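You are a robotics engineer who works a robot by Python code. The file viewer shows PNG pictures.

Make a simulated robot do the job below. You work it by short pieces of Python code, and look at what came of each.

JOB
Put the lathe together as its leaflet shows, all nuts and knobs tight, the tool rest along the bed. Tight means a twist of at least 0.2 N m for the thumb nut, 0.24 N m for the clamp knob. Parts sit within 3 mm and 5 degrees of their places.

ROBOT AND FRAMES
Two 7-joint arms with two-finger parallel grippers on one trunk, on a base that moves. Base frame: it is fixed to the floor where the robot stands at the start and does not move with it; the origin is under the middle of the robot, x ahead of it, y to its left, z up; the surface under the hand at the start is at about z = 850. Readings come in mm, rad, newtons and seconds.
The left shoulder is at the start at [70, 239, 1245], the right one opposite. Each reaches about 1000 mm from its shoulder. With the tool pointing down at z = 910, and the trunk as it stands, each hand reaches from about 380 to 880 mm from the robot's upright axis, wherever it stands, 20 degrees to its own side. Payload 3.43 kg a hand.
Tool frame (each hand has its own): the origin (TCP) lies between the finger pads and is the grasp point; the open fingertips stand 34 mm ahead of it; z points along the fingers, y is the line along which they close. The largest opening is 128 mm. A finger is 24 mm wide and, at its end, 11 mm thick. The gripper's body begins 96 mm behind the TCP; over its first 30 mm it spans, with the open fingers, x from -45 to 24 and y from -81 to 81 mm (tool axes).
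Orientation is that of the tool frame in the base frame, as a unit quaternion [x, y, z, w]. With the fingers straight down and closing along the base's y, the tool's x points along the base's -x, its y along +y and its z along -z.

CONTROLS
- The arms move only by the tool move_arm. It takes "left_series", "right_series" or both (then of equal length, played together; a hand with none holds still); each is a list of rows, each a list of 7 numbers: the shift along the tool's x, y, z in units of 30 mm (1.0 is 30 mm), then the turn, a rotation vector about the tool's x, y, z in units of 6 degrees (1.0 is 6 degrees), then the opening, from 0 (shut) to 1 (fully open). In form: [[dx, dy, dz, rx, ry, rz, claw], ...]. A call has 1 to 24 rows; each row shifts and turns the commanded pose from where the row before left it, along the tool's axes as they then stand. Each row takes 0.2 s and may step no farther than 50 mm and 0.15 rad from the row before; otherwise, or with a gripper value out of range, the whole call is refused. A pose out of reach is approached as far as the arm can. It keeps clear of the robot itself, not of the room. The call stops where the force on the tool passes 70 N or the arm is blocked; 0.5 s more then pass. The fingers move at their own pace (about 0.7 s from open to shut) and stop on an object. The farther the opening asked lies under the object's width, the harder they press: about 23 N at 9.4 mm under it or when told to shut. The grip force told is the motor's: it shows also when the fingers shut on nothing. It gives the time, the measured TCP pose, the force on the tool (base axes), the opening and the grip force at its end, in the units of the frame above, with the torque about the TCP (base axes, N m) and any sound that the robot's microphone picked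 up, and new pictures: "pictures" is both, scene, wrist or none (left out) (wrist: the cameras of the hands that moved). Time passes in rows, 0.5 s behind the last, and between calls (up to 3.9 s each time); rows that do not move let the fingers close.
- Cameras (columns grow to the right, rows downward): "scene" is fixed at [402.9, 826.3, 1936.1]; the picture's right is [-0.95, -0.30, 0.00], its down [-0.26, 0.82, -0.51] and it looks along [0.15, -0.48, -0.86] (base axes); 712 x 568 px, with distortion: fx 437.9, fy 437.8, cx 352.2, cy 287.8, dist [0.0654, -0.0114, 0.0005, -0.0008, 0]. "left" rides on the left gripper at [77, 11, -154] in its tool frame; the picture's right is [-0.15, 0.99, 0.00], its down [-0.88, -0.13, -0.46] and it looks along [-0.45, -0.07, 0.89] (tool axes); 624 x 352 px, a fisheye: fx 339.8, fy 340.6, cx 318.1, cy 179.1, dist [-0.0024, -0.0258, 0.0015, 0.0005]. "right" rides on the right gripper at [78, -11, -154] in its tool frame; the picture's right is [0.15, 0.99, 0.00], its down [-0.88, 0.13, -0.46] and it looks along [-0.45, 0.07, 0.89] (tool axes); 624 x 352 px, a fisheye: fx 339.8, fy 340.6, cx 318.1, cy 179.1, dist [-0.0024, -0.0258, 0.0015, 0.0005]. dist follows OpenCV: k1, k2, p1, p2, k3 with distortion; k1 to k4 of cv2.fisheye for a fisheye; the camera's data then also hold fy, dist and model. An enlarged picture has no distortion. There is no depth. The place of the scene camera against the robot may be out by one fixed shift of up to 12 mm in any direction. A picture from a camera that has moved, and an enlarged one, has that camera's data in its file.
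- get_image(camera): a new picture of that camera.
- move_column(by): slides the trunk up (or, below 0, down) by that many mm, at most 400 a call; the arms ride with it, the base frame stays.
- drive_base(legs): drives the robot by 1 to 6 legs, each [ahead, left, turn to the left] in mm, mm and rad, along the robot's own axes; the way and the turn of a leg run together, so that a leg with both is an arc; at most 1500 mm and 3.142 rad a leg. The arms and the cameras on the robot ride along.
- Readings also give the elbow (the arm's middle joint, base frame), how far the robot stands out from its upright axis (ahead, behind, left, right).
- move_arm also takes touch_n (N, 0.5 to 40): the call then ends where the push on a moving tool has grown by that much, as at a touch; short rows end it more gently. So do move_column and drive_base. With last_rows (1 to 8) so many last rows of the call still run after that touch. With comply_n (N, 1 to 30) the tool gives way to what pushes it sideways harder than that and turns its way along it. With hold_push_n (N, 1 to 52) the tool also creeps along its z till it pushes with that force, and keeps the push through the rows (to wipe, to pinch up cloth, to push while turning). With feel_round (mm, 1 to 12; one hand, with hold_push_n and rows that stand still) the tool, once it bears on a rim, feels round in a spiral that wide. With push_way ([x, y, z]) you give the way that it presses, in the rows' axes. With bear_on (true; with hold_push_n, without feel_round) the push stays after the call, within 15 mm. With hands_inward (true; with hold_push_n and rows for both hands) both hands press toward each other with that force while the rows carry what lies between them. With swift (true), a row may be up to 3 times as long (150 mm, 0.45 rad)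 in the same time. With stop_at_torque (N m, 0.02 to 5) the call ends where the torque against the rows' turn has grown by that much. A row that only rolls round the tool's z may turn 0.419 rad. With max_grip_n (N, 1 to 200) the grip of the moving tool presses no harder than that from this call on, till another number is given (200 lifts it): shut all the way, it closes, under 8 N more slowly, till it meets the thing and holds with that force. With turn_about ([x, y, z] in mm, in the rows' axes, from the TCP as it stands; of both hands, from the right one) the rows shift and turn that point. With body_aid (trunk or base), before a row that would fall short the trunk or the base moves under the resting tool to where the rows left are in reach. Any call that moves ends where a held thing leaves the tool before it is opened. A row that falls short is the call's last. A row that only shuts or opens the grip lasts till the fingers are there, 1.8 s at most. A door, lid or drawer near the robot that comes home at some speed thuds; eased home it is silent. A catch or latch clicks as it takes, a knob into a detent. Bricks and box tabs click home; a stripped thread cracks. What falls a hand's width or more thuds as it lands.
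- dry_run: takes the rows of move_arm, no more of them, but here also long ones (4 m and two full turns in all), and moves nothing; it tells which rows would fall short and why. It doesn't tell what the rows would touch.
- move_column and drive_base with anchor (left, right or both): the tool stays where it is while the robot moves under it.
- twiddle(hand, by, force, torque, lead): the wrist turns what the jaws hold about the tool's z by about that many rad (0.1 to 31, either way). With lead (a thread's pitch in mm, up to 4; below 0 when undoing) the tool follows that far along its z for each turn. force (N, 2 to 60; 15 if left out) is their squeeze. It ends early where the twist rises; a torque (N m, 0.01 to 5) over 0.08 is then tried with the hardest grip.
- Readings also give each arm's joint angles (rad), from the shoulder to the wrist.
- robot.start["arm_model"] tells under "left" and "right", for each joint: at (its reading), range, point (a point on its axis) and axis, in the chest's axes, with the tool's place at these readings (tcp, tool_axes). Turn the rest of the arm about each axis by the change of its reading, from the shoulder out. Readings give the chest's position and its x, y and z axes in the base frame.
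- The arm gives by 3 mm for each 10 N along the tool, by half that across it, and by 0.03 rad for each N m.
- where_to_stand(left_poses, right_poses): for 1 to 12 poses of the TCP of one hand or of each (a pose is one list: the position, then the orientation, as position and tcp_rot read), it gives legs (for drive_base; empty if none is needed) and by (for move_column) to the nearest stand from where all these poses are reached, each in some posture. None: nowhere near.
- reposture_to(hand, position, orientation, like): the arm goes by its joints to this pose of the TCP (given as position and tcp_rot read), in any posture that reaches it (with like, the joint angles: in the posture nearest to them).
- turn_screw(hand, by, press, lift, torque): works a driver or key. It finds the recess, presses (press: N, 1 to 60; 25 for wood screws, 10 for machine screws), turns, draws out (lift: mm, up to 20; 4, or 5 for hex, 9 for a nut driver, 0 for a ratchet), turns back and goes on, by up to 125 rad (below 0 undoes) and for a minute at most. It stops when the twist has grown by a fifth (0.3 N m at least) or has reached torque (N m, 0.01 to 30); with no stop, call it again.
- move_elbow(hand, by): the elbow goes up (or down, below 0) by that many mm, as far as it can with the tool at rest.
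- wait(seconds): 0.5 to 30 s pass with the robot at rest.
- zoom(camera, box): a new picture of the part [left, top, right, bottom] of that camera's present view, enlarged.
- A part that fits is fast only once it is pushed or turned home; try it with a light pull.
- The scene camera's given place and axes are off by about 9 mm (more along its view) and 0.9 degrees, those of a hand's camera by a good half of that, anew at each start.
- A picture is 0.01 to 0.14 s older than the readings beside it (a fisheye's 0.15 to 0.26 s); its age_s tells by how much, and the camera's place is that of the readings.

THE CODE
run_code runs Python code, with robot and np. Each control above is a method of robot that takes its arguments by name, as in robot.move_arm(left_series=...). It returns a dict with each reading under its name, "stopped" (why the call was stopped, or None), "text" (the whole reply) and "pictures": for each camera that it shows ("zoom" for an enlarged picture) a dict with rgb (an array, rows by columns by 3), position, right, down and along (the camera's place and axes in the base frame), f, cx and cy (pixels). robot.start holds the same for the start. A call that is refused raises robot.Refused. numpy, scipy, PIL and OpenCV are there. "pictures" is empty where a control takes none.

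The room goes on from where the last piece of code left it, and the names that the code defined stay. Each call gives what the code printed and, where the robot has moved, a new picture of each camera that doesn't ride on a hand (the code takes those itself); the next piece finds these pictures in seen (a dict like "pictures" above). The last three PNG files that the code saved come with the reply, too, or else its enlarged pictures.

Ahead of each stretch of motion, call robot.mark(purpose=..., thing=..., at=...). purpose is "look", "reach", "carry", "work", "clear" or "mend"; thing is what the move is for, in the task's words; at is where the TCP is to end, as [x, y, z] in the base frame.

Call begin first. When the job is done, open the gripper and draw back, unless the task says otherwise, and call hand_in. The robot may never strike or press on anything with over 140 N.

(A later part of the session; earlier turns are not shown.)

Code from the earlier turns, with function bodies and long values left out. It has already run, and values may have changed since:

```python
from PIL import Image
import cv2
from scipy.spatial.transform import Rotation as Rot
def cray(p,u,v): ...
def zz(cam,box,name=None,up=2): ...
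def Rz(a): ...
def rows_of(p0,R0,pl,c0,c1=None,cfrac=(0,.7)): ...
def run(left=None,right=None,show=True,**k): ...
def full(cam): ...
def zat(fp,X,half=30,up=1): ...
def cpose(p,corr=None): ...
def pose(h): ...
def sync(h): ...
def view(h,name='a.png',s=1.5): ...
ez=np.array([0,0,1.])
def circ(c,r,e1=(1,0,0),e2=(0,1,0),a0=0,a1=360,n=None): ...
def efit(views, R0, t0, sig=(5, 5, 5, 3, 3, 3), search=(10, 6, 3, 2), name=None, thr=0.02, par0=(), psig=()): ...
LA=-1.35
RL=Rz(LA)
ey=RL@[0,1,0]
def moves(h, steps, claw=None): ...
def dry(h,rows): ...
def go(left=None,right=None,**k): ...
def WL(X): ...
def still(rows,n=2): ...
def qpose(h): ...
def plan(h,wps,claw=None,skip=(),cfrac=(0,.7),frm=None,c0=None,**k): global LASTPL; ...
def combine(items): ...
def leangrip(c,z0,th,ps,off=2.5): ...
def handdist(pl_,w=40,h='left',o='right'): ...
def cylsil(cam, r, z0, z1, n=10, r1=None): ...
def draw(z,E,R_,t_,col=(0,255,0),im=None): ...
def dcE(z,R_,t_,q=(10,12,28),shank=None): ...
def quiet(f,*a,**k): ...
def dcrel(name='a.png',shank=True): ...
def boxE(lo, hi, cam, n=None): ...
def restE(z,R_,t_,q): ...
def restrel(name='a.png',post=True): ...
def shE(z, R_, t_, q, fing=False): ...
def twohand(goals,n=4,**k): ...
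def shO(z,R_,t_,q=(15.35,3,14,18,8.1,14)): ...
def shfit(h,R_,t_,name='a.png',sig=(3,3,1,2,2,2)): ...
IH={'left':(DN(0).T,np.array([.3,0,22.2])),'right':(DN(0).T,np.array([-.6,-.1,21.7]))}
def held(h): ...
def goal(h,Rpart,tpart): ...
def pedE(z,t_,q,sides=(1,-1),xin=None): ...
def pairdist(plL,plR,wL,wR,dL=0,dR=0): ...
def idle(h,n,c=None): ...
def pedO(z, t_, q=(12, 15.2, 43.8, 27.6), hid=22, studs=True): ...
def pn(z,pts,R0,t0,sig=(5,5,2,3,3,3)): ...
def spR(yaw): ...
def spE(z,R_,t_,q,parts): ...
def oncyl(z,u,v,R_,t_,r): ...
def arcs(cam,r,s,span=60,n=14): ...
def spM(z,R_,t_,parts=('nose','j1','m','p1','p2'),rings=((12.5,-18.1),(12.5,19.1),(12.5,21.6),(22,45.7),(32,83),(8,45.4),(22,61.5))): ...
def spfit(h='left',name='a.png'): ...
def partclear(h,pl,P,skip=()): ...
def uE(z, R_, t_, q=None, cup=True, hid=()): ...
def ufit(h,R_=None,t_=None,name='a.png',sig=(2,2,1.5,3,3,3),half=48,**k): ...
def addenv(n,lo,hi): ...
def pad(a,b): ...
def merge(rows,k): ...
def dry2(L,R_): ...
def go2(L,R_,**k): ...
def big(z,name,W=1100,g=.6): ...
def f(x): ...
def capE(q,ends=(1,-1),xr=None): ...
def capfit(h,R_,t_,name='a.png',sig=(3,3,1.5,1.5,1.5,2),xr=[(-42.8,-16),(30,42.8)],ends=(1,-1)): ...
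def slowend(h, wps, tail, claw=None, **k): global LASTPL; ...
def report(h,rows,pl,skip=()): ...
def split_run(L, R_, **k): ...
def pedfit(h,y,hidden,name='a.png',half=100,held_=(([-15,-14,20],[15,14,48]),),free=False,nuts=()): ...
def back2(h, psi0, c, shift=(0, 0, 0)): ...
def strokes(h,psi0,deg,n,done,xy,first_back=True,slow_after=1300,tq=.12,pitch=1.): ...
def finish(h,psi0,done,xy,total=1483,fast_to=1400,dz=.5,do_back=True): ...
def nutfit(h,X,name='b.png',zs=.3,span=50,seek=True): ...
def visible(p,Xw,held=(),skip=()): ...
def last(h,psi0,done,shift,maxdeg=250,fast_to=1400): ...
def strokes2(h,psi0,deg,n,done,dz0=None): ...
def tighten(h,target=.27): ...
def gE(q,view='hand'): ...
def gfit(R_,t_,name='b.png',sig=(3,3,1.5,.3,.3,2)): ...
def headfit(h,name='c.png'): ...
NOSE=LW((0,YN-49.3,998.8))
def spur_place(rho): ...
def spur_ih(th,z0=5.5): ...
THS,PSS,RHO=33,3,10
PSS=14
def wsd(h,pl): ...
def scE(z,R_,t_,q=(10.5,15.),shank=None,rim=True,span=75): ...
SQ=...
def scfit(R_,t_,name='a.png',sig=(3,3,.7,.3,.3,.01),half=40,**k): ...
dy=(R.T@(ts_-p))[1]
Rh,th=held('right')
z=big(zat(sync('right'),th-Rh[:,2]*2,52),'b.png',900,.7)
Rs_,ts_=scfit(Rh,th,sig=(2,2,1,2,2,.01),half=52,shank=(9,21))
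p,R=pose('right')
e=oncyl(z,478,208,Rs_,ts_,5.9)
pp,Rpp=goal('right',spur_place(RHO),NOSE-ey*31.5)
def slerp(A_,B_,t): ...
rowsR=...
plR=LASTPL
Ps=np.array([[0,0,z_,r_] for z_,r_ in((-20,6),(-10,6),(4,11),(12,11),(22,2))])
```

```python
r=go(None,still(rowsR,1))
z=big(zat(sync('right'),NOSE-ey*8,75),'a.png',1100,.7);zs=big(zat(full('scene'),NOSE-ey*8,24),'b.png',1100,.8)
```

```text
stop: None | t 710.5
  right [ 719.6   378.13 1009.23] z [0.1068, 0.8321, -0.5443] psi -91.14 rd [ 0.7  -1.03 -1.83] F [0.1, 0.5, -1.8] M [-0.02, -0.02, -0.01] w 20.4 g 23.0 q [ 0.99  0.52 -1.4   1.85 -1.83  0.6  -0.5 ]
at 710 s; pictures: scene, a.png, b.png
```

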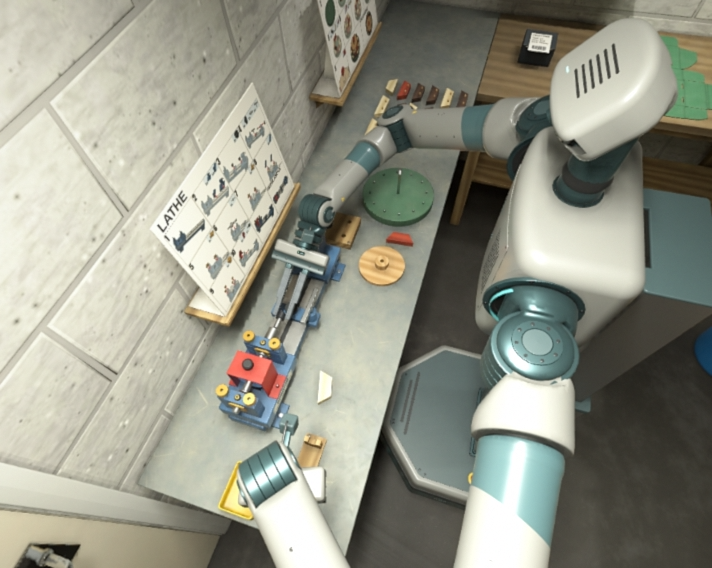

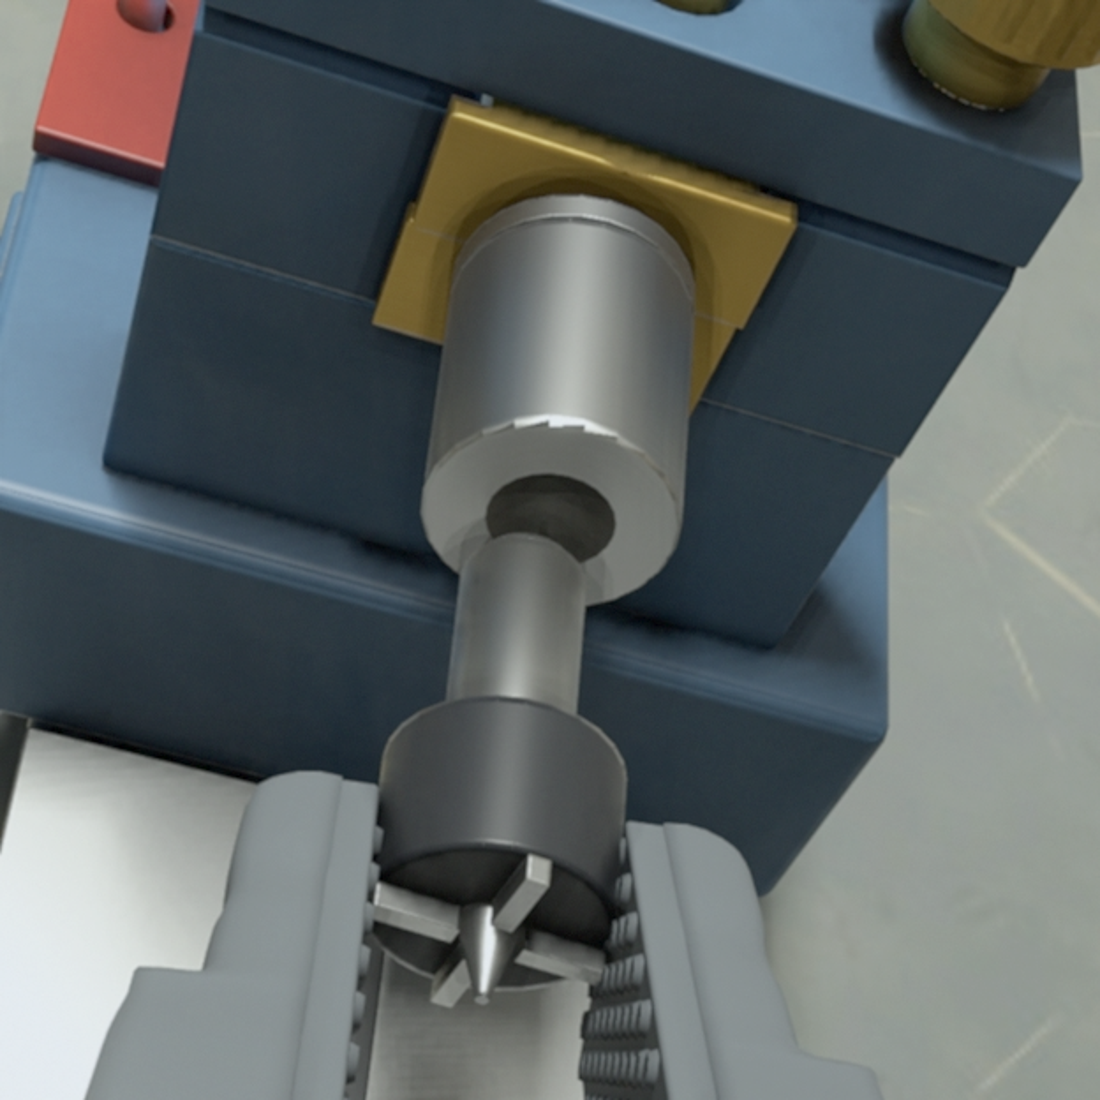

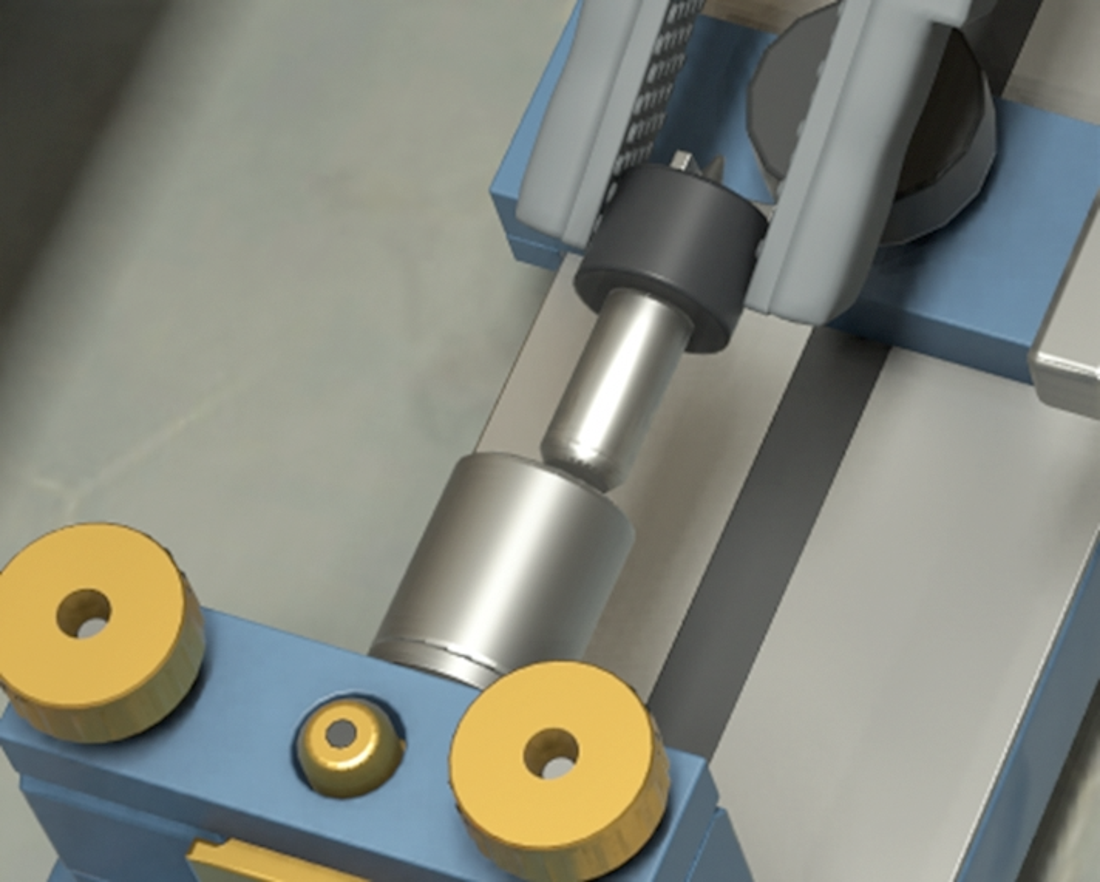

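```python
def spurrel(name='a.png',sh_=(8,21)):
    Rn=spR(LA);Rh,th=held('right');out=[];ims=[]
    for cam in('right','scene'):
        z=zat(sync('right'),NOSE-ey*6,62) if cam=='right' else zat(full('scene'),NOSE-ey*6,20);c=Rn.T@(cpose(z)[1]-NOSE)
        E=cylsil(c,12.45,2,27,14)+[arcs(c,12.45,29.2,60,12)]
        if cam=='right':
            a=np.degrees(np.arctan2(c[1],c[0]));E+=[circ((0,0,0),6.05,a0=a-100,a1=a+100,n=16),circ((0,0,.3),12.2,a0=a+50,a1=a+125,n=8),circ((0,0,.3),12.2,a0=a-125,a1=a-50,n=8)]
        else:E+=[arcs(c,12.3,.5,70,16)]
        R1,t1,_=quiet(efit,[(z,E)],Rn,NOSE,sig=(3,1.5,3,.3,.3,.01),search=(24,12,6,3,2),thr=.008)
        c=Rh.T@(cpose(z)[1]-th);E2=cylsil(c,SQ[0],1,6 if cam=='right' else 12,6)+[arcs(c,SQ[0],.3,70,16),arcs(c,SQ[0],SQ[1]-.2,60,14)]+cylsil(c,5.9,-sh_[1],-sh_[0],10)
        R2,t2,_=quiet(efit,[(z,E2)],Rh,th,sig=(1.2,2.5,2.5,1,1,.01),search=(24,12,6,3,2),thr=.008)
        tip=t2-R2[:,2]*24;print(cam,'nose',t1,'tip-nose',RL.T@(tip-t1),'shoulder-nose',RL.T@(t2-t1),'axis',(RL.T@-R2[:,2]).round(3).tolist());out.append((z,t1,tip-t1))
        im=draw(z,E,R1,t1);im=draw(z,E2,R2,t2,(255,255,0),im);ims.append(cv2.resize(im,(int(im.shape[1]*750/im.shape[0]),750),interpolation=cv2.INTER_CUBIC))
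    Image.fromarray(np.hstack(ims)).save(name);d=combine(out);print('combined',d);return d
d=spurrel()
```

```text
right nose [ 724.04  446.09 1001.38] tip-nose [-1.89 -5.78 -0.82] shoulder-nose [ -1.76 -29.77  -0.95] axis [-0.006, 1.0, 0.006]
scene nose [725.19 446.62 998.53] tip-nose [-2.43 -4.74  0.07] shoulder-nose [ -2.31 -28.74   0.46] axis [-0.005, 1.0, -0.016]
combined [-1.87 -5.31 -1.24]
at 710 s; pictures: a.png
```

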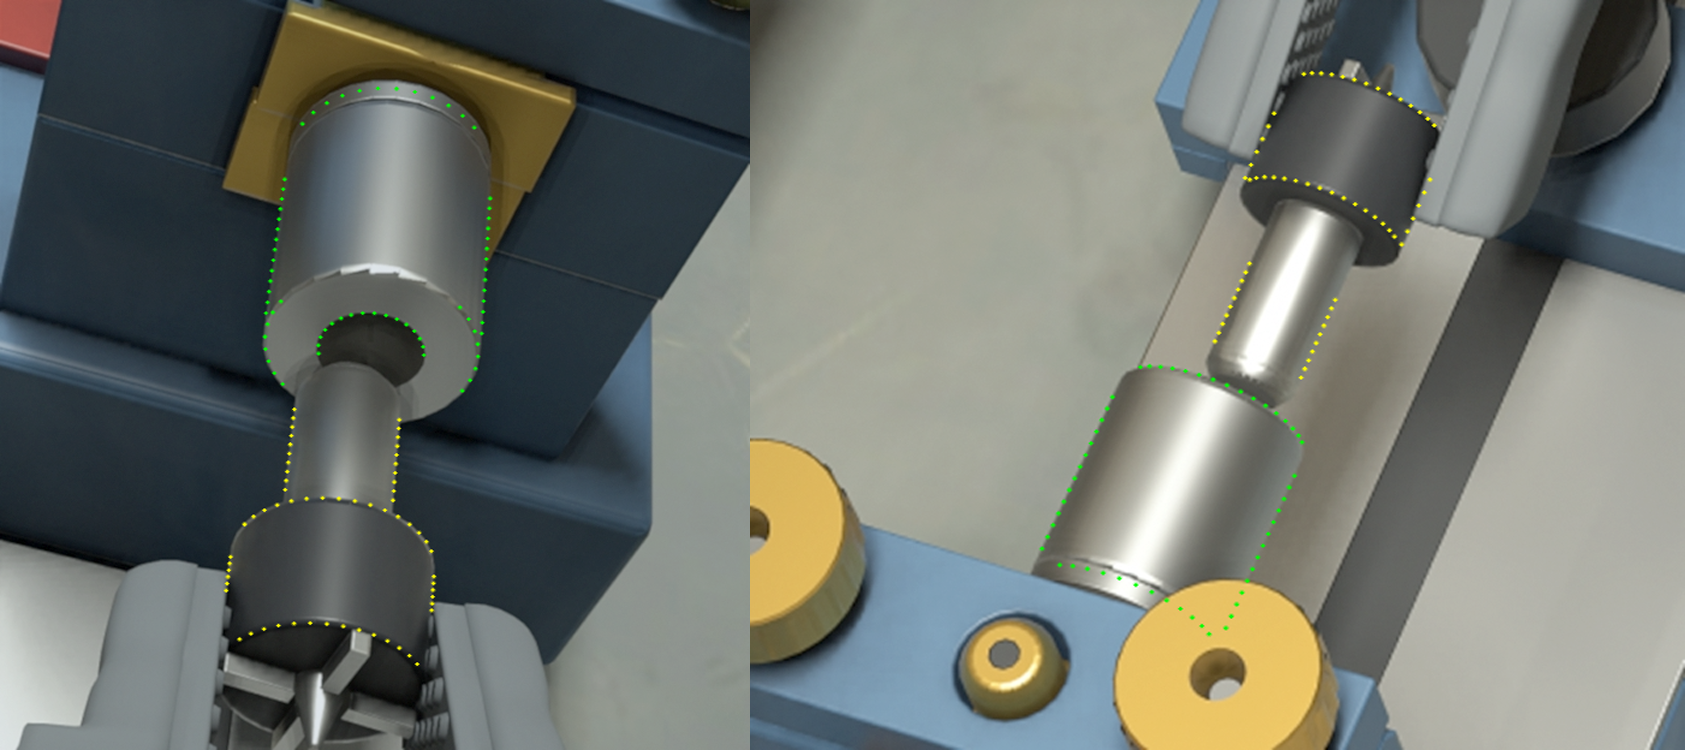

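```python
def axplane(z,L1,L2):
    ns=[]
    for (a,b) in(L1,L2):
        t,d1=cray(z,*a);_,d2=cray(z,*b);n=np.cross(d1,d2);n/=np.linalg.norm(n);ns.append(n*np.sign(n[0]))
    n=ns[0]+ns[1];return t,n/np.linalg.norm(n),ns
zs=big(zat(full('scene'),NOSE-ey*8,24),'b.png',1100,.8)
ts1,n1_,_=axplane(zs,((543,443),(606,298)),((627,477),(691,333)));_,n2_,_=axplane(zs,((368,655),(456,465)),((583,660),(635,538)))
tipw=NOSE+RL@[-1.9,-5.5,-1];o1=(tipw-ts1)@n1_;o2=(NOSE-ts1)@n2_
print('normal',RL.T@n2_,'offset across scene view',(RL@[-1.9,-5.5,-1])@n2_-o1+o2)
z=big(zat(sync('right'),NOSE-ey*8,75),'a.png',1100,.7)
th1,m1,_=axplane(z,((459,575),(447,697)),((587,588),(578,712)));_,m2,_=axplane(z,((454,265),(423,490)),((695,285),(685,510)))
print('normal',RL.T@m2,'offset across hand view',(RL@[-1.9,-5.5,-1])@m2-(tipw-th1)@m1+(NOSE-th1)@m2)
A_=np.array([(RL.T@n2_)[[0,2]],(RL.T@m2)[[0,2]]]);print(np.linalg.solve(A_,[(RL@[-1.9,-5.5,-1])@n2_-o1+o2,(RL@[-1.9,-5.5,-1])@m2-(tipw-th1)@m1+(NOSE-th1)@m2]))
```

```text
normal [0.94 0.01 0.33] offset across scene view -2.4658619305636225
normal [0.97 0.   0.25] offset across hand view -2.2474599292523116
[-1.51 -3.13]
at 710 s; pictures: b.png, a.png
```

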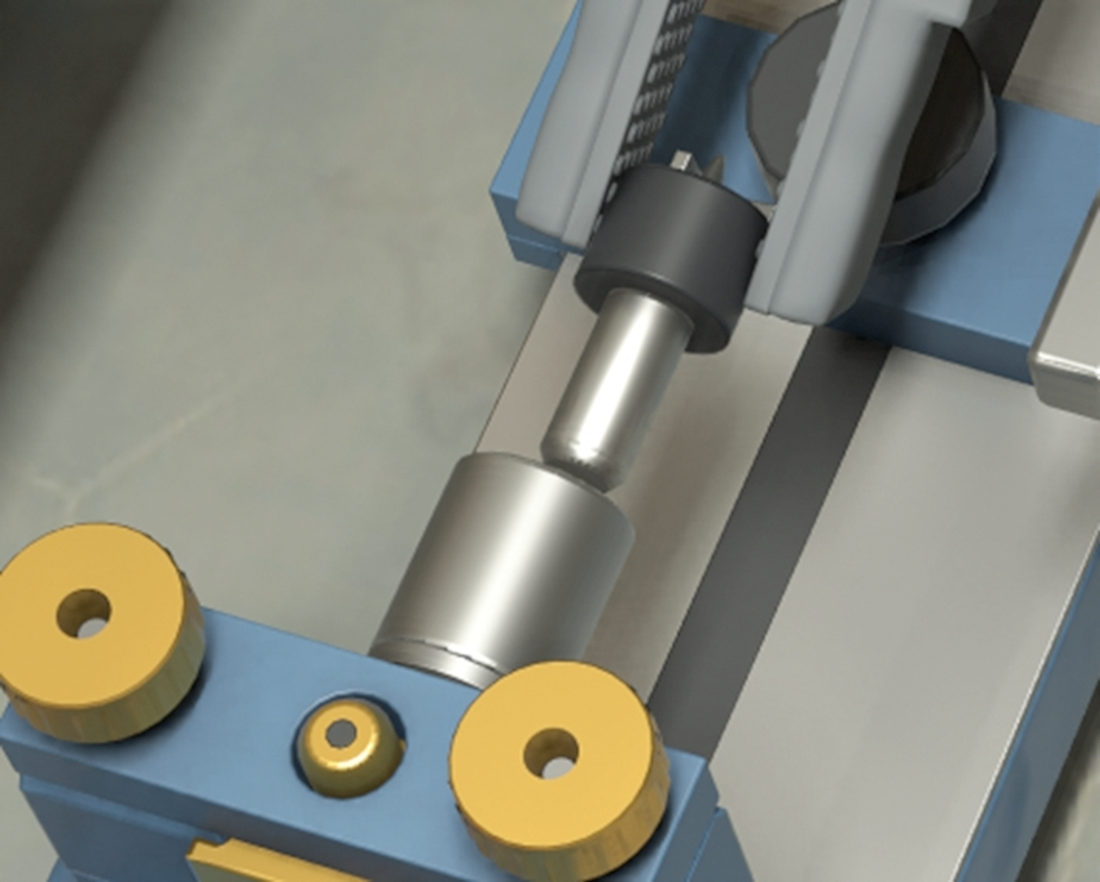

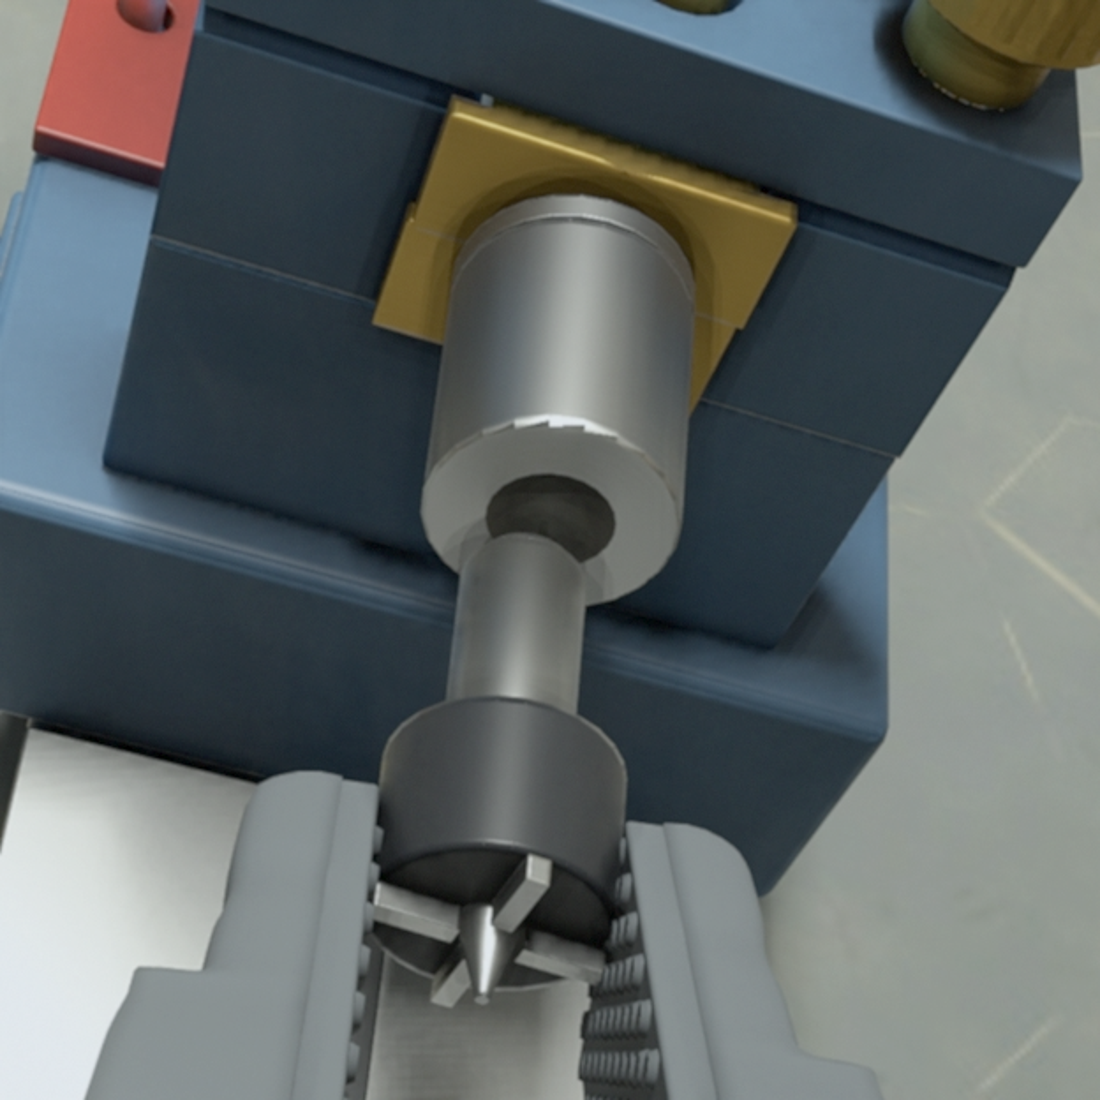

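```python
r=go(None,still(moves('right',[RL@[2.0,1.5,1.1],ey*1.0]),1))
d=spurrel()
```

```text
stop: None | t 711.1
  right [ 721.91  382.01 1009.04] z [0.1061, 0.8327, -0.5434] psi -91.07 rd [ 0.59 -2.61  1.06] F [-0.2, 0.6, 0.3] M [-0.09, -0.01, 0.02] w 20.4 g 23.1 q [ 1.    0.52 -1.4   1.84 -1.83  0.6  -0.5 ]
right nose [ 724.74  448.97 1000.23] tip-nose [-0.4  -4.72  0.29] shoulder-nose [ -0.26 -28.72   0.09] axis [-0.006, 1.0, 0.008]
scene nose [725.14 446.71 998.64] tip-nose [-0.23 -3.16  0.09] shoulder-nose [  0.04 -27.15   0.54] axis [-0.011, 1.0, -0.019]
combined [-0.03 -3.57 -0.78]
at 711 s; pictures: scene, a.png
```

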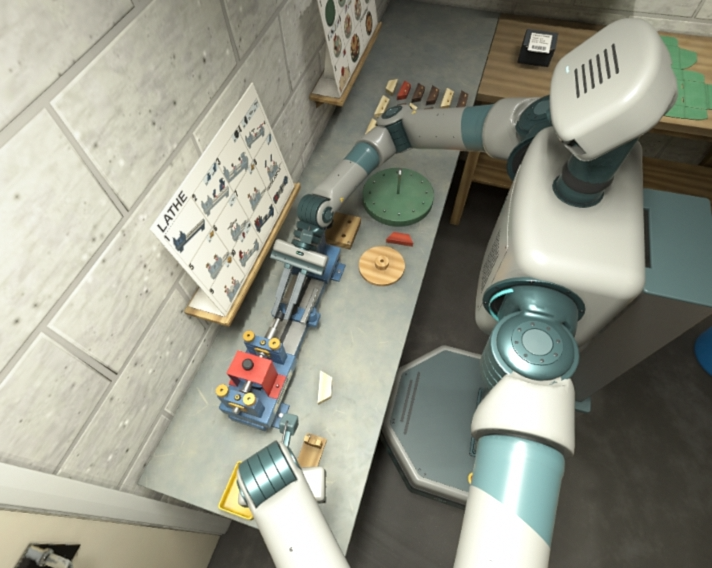

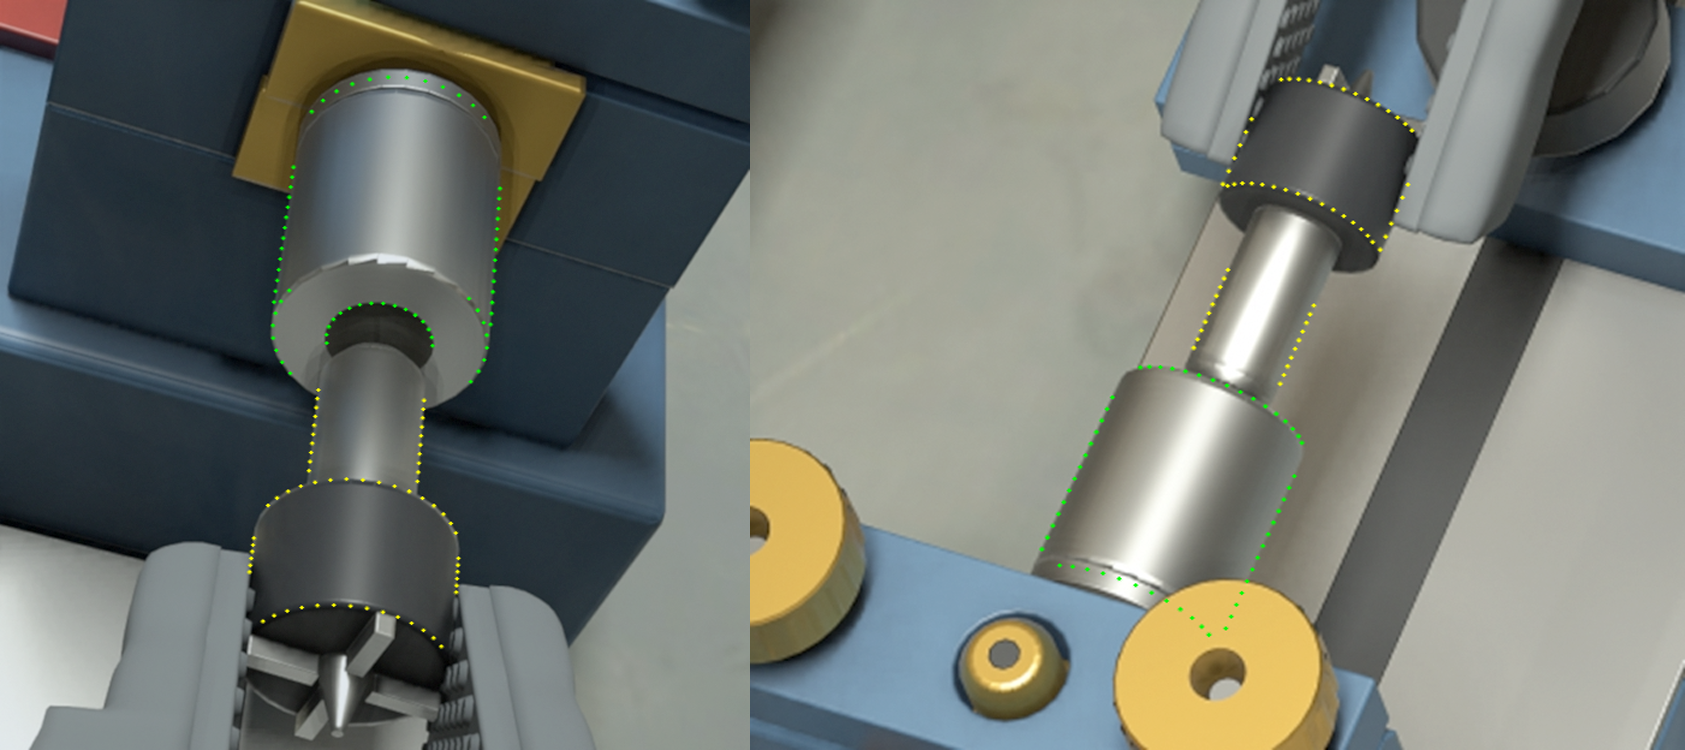

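```python
q0=qpose('right')[0]
robot.mark(purpose='work',thing='spur centre',at=(pose('right')[0]+ey*27.6).round(1).tolist())
r=go(None,moves('right',[ey*1.5+ez*.6]+[ey*2]*3+[ey*3]*6+[ey*2]*2+[ey*1.5]*2),touch_n=7);print(RL.T@(qpose('right')[0]-q0))
z=big(zat(sync('right'),NOSE,60),'a.png',800,.7);zs=big(zat(full('scene'),NOSE-ey*4,20),'b.png',900,.8)
```

```text
stop: stopped in row 14 (right hand): the force on the tool changed by as much as was asked; the commanded pose now lies on the row's line, as far along as the tool got | t 714.7
  right [ 722.46  410.26 1010.52] z [0.1069, 0.8325, -0.5436] psi -91.13 rd [-0.16 -1.96 -0.42] F [0.4, -2.9, -0.3] M [-0.03, -0.02, -0.01] w 20.4 g 22.5 q [ 1.    0.45 -1.41  1.81 -1.88  0.61 -0.44]
[-0.88 28.89  0.  ]
at 715 s; pictures: scene, a.png, b.png
```

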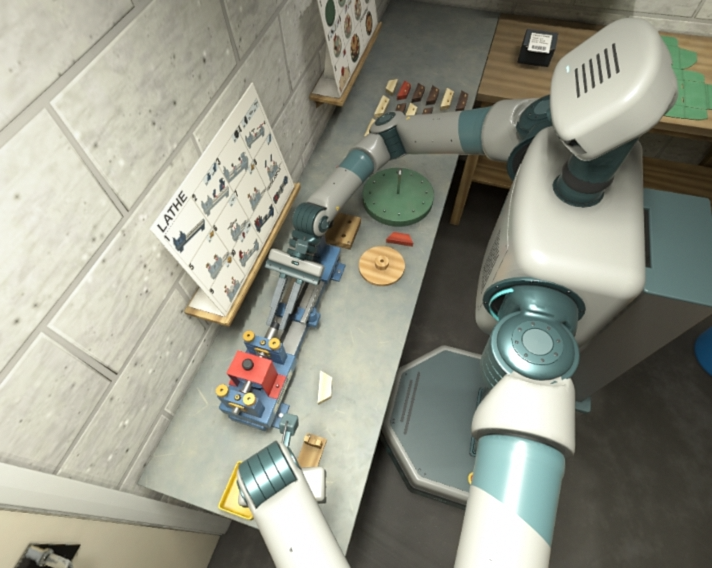

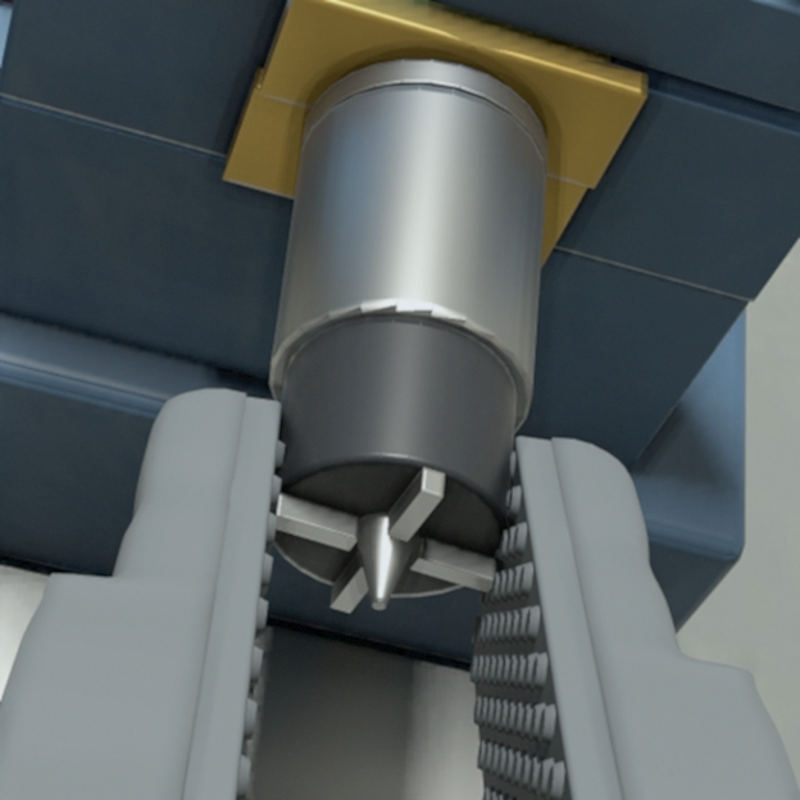

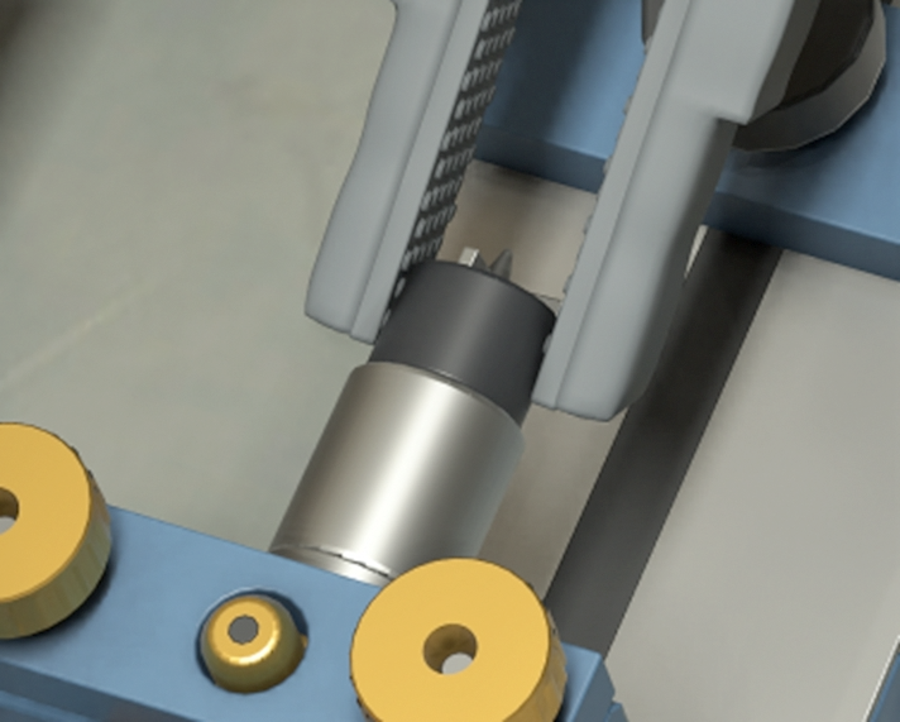

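```python
q1=qpose('right')[0]
r=go(None,still(moves('right',[ey*1.5,ey*1.3,ey*1.0]),2));print(RL.T@(qpose('right')[0]-q1))
z=big(zat(sync('right'),NOSE,60),'a.png',800,.7);zs=big(zat(full('scene'),NOSE-ey*4,20),'b.png',900,.8)
```

```text
stop: None | t 715.8
  right [ 722.42  410.22 1010.48] z [0.1089, 0.8321, -0.5438] psi -91.29 rd [-0.22 -1.82 -0.38] F [0.3, -9.7, -0.4] M [-0.06, 0.01, 0.0] w 20.4 g 22.6 q [ 1.    0.45 -1.39  1.81 -1.9   0.62 -0.44]
   left_mean force: [0.18, -0.3, -0.21] / right_mean force: [-0.57, -8.85, -0.41]
[-0.1  0.1  0. ]
at 716 s; pictures: scene, a.png, b.png
```

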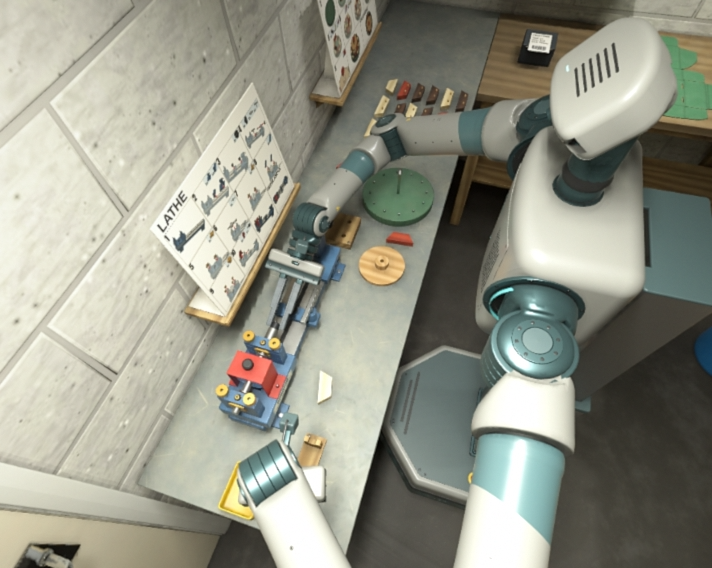

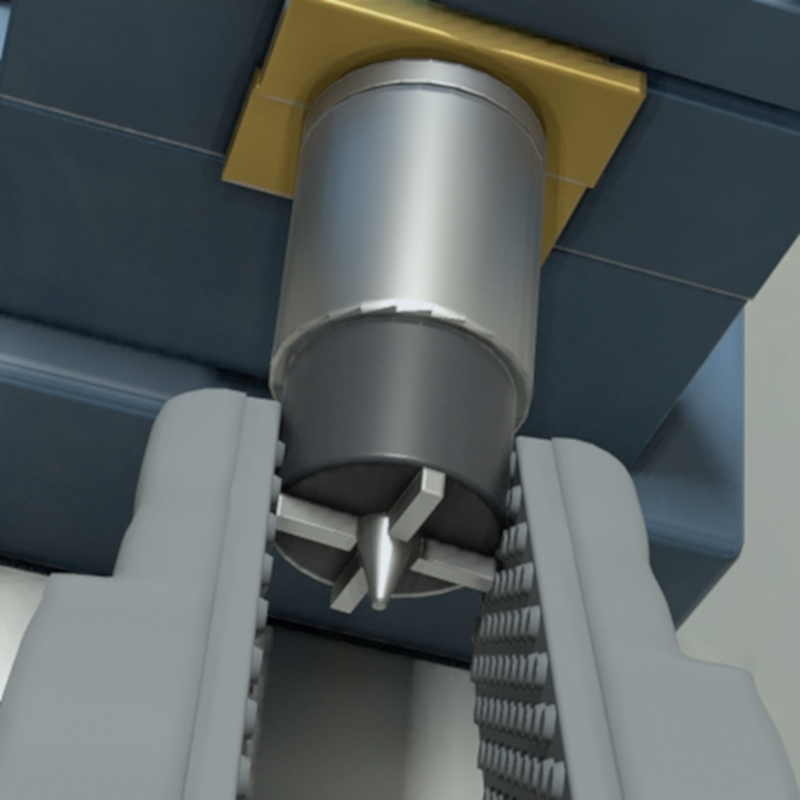

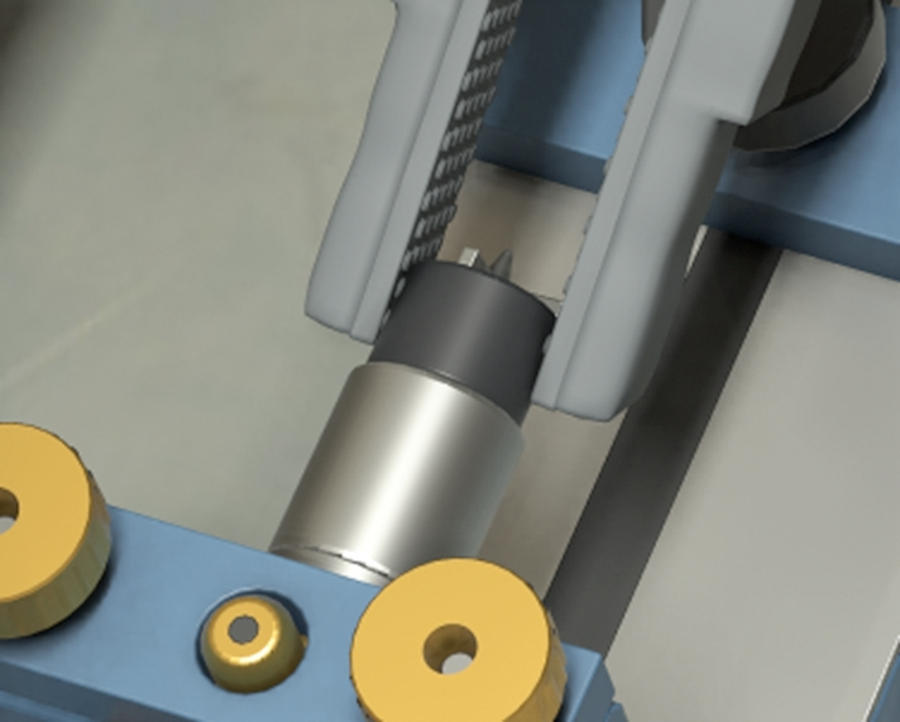

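```python
r=go(None,still(moves('right',[ey*1.5,ey*1.5]),2));print(RL.T@(qpose('right')[0]-q1))
r=go(None,still(moves('right',[-ey*3.4,-ey*3.4,-ey*1.2,-ey*1.2]),2));print(RL.T@(qpose('right')[0]-q1))
z=big(zat(sync('right'),NOSE,60),'a.png',800,.7);zs=big(zat(full('scene'),NOSE-ey*4,20),'b.png',900,.8)
```

```text
stop: None | t 716.7
  right [ 722.26  410.8  1012.41] z [0.1077, 0.8313, -0.5454] psi -91.20 rd [ 0.04 -2.3  -2.31] F [-0.4, -14.8, 0.3] M [-0.1, 0.01, 0.06] w 20.4 g 23.3 q [ 1.    0.44 -1.39  1.81 -1.9   0.63 -0.44]
   left_mean force: [0.29, 0.39, -0.33] / right_mean force: [-0.83, -14.21, 0.21]
[-0.   0.2  0. ]
stop: None | t 718.2
  right [ 722.17  408.83 1011.51] z [0.1075, 0.8332, -0.5425] psi -91.08 rd [ 1.23 -1.63 -1.41] F [0.1, 0.9, -0.7] M [0.0, -0.01, -0.02] w 20.4 g 22.7 q [ 0.99  0.46 -1.39  1.81 -1.88  0.62 -0.45]
   left_mean force: [0.31, 0.15, -0.05] / right_mean force: [0.15, 0.27, -0.77]
[ 1.13 -1.07  0.  ]
at 718 s; pictures: scene, a.png, b.png
```

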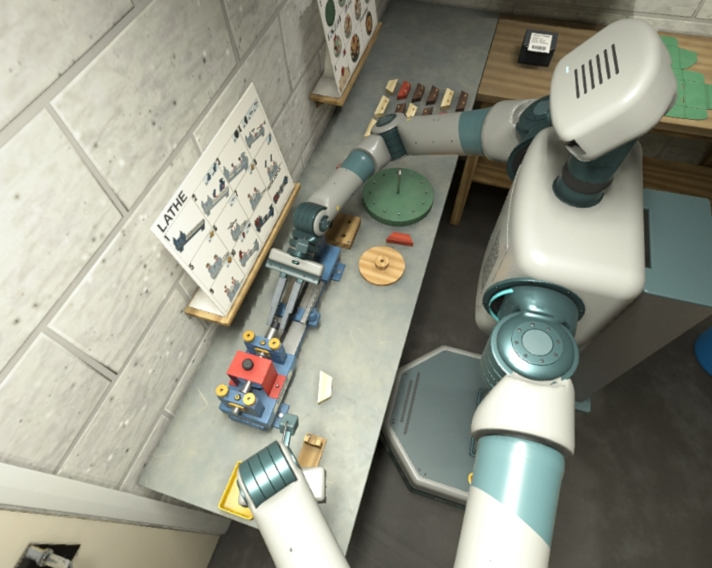

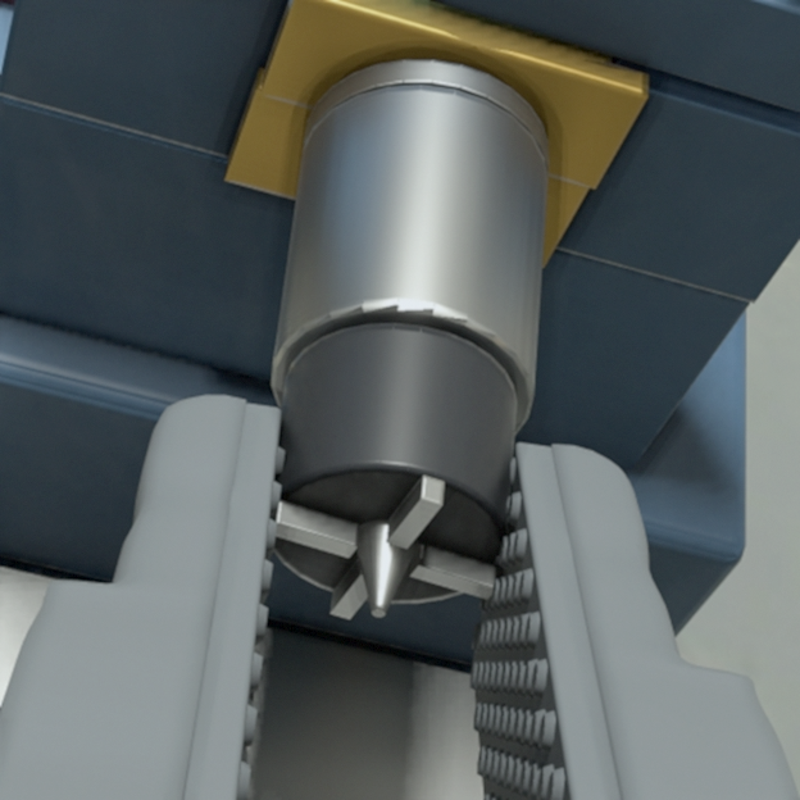

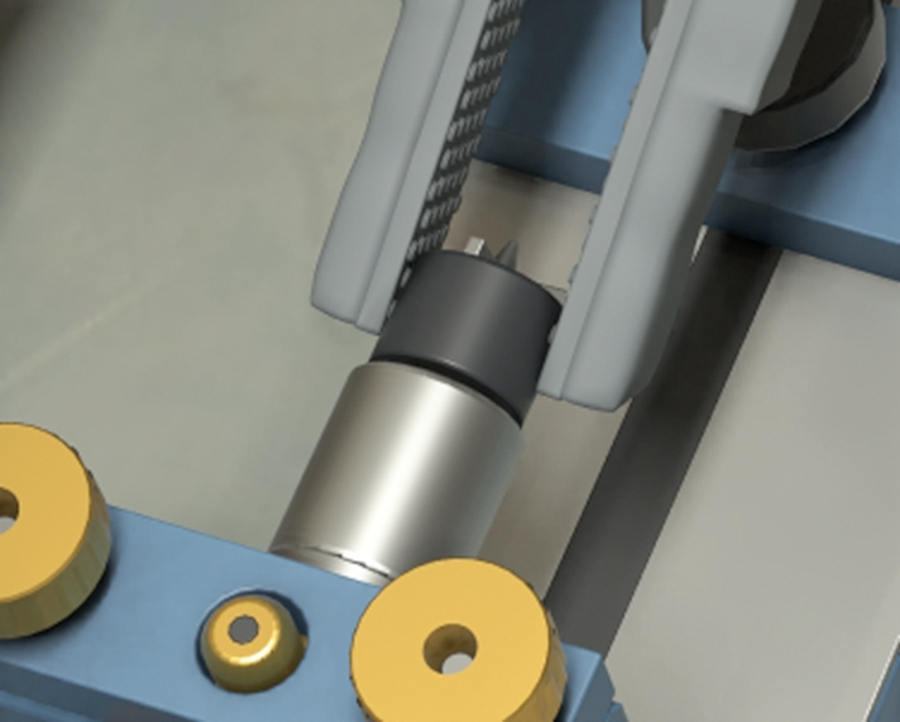

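```python
r=go(None,still(moves('right',[ey*2.5,ey*2.5,ey*2,ey*2]),2));print(RL.T@(qpose('right')[0]-q1))
r=go(None,still(moves('right',[-ey*2.5,-ey*2.3]),1));print(RL.T@(qpose('right')[0]-q1))
z=big(zat(sync('right'),NOSE,60),'a.png',800,.7)
```

```text
stop: None | t 719.4
  right [ 722.6   410.77 1010.46] z [0.1077, 0.8304, -0.5467] psi -91.21 rd [ 0.9  -1.17 -0.26] F [-0.9, -13.3, -1.3] M [-0.07, -0.01, 0.06] w 20.4 g 23.0 q [ 0.99  0.44 -1.39  1.81 -1.9   0.63 -0.44]
   left_mean force: [-0.47, 0.23, 0.08] / right_mean force: [-1.1, -12.38, -0.73]
[1.17 1.33 0.1 ]
stop: None | t 720.1
  right [ 722.6   410.73 1010.34] z [0.1076, 0.8314, -0.5452] psi -91.17 rd [ 0.9  -1.13 -0.24] F [-0.8, -7.1, -0.2] M [-0.09, -0.01, -0.01] w 20.4 g 22.4 q [ 0.99  0.45 -1.39  1.81 -1.89  0.63 -0.44]
[1.17 1.33 0.  ]
at 720 s; pictures: scene, a.png
```

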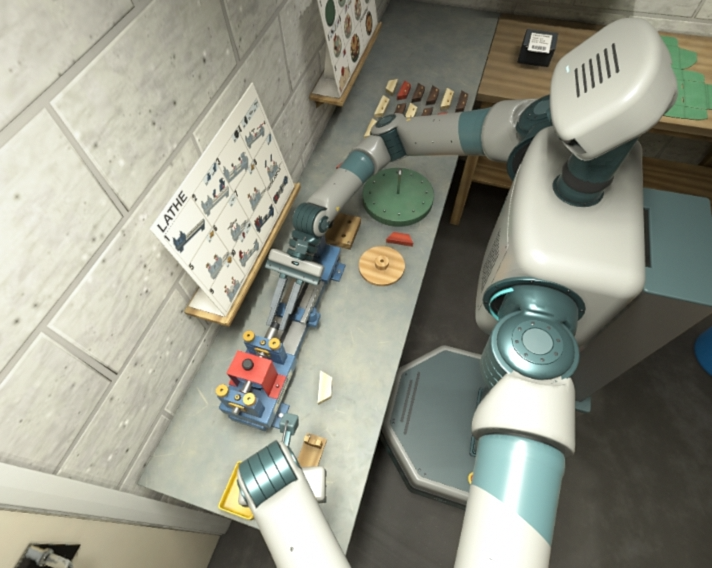

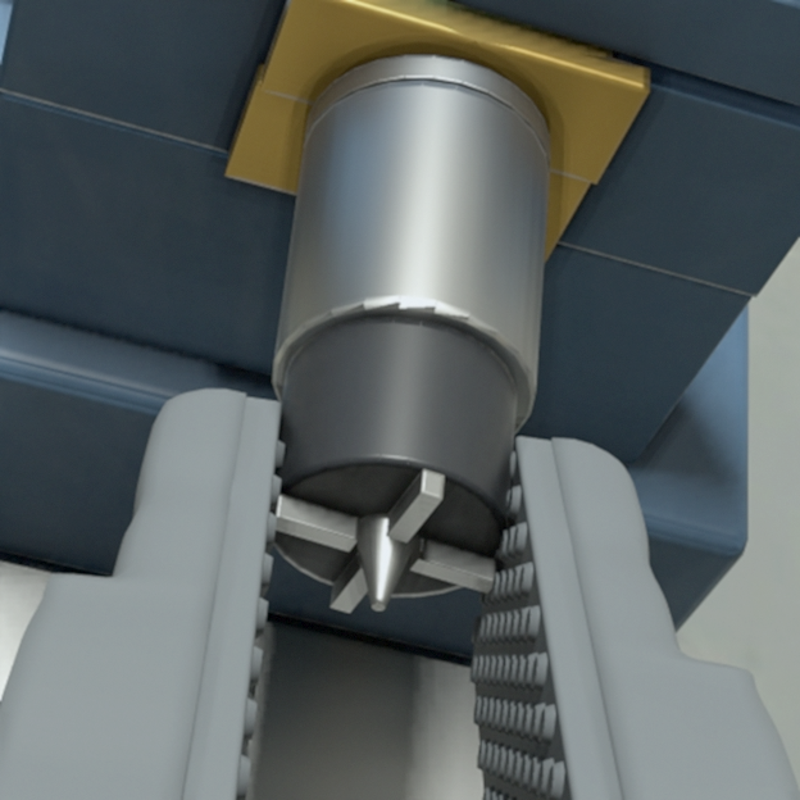

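```python
p,R=pose('right');c1=32/128
robot.mark(purpose='clear',thing='spur centre',at=[630,290,1130])
rows0=moves('right',[-ey*1.0],claw=0.)+idle('right',1,c1)
rowsR=plan('right',[(p-R[:,2]*30+[0,0,22],R),((690,335,1095),R),((630,290,1130),R)],c0=c1,claw=c1,blend=15,step=30,skip=['spindle']);print(wsd('right',LASTPL))
assert dry('right',rows0+rowsR)
r=run(None,rows0,show=False);r=go(None,rowsR)
zs=zz('scene',[205,195,365,440],'a.png',up=2);view('right','b.png')
```

```text
right 9 rows; clear: [('rest', 23, 0, [-12, -28, 17]), ('shelf', 24, 0, [-24, 67, -96])] arm (69, 'wheel', 0) q [ 1.07  0.8  -1.28  2.31 -1.86  0.74 -0.21]
[523, 508, 489, 470, 450, 426, 402, 386, 378]
stop: None | t 723.3
  right [ 629.25  289.91 1130.57] z [0.1145, 0.8317, -0.5432] psi -91.35 rd [ 0.95 -0.41 -1.17] F [-1.0, 1.0, 0.6] M [0.0, -0.02, -0.02] w 32.4 g 0.1 q [ 1.06  0.8  -1.27  2.32 -1.88  0.75 -0.22]
at 723 s; pictures: scene, a.png, b.png
```

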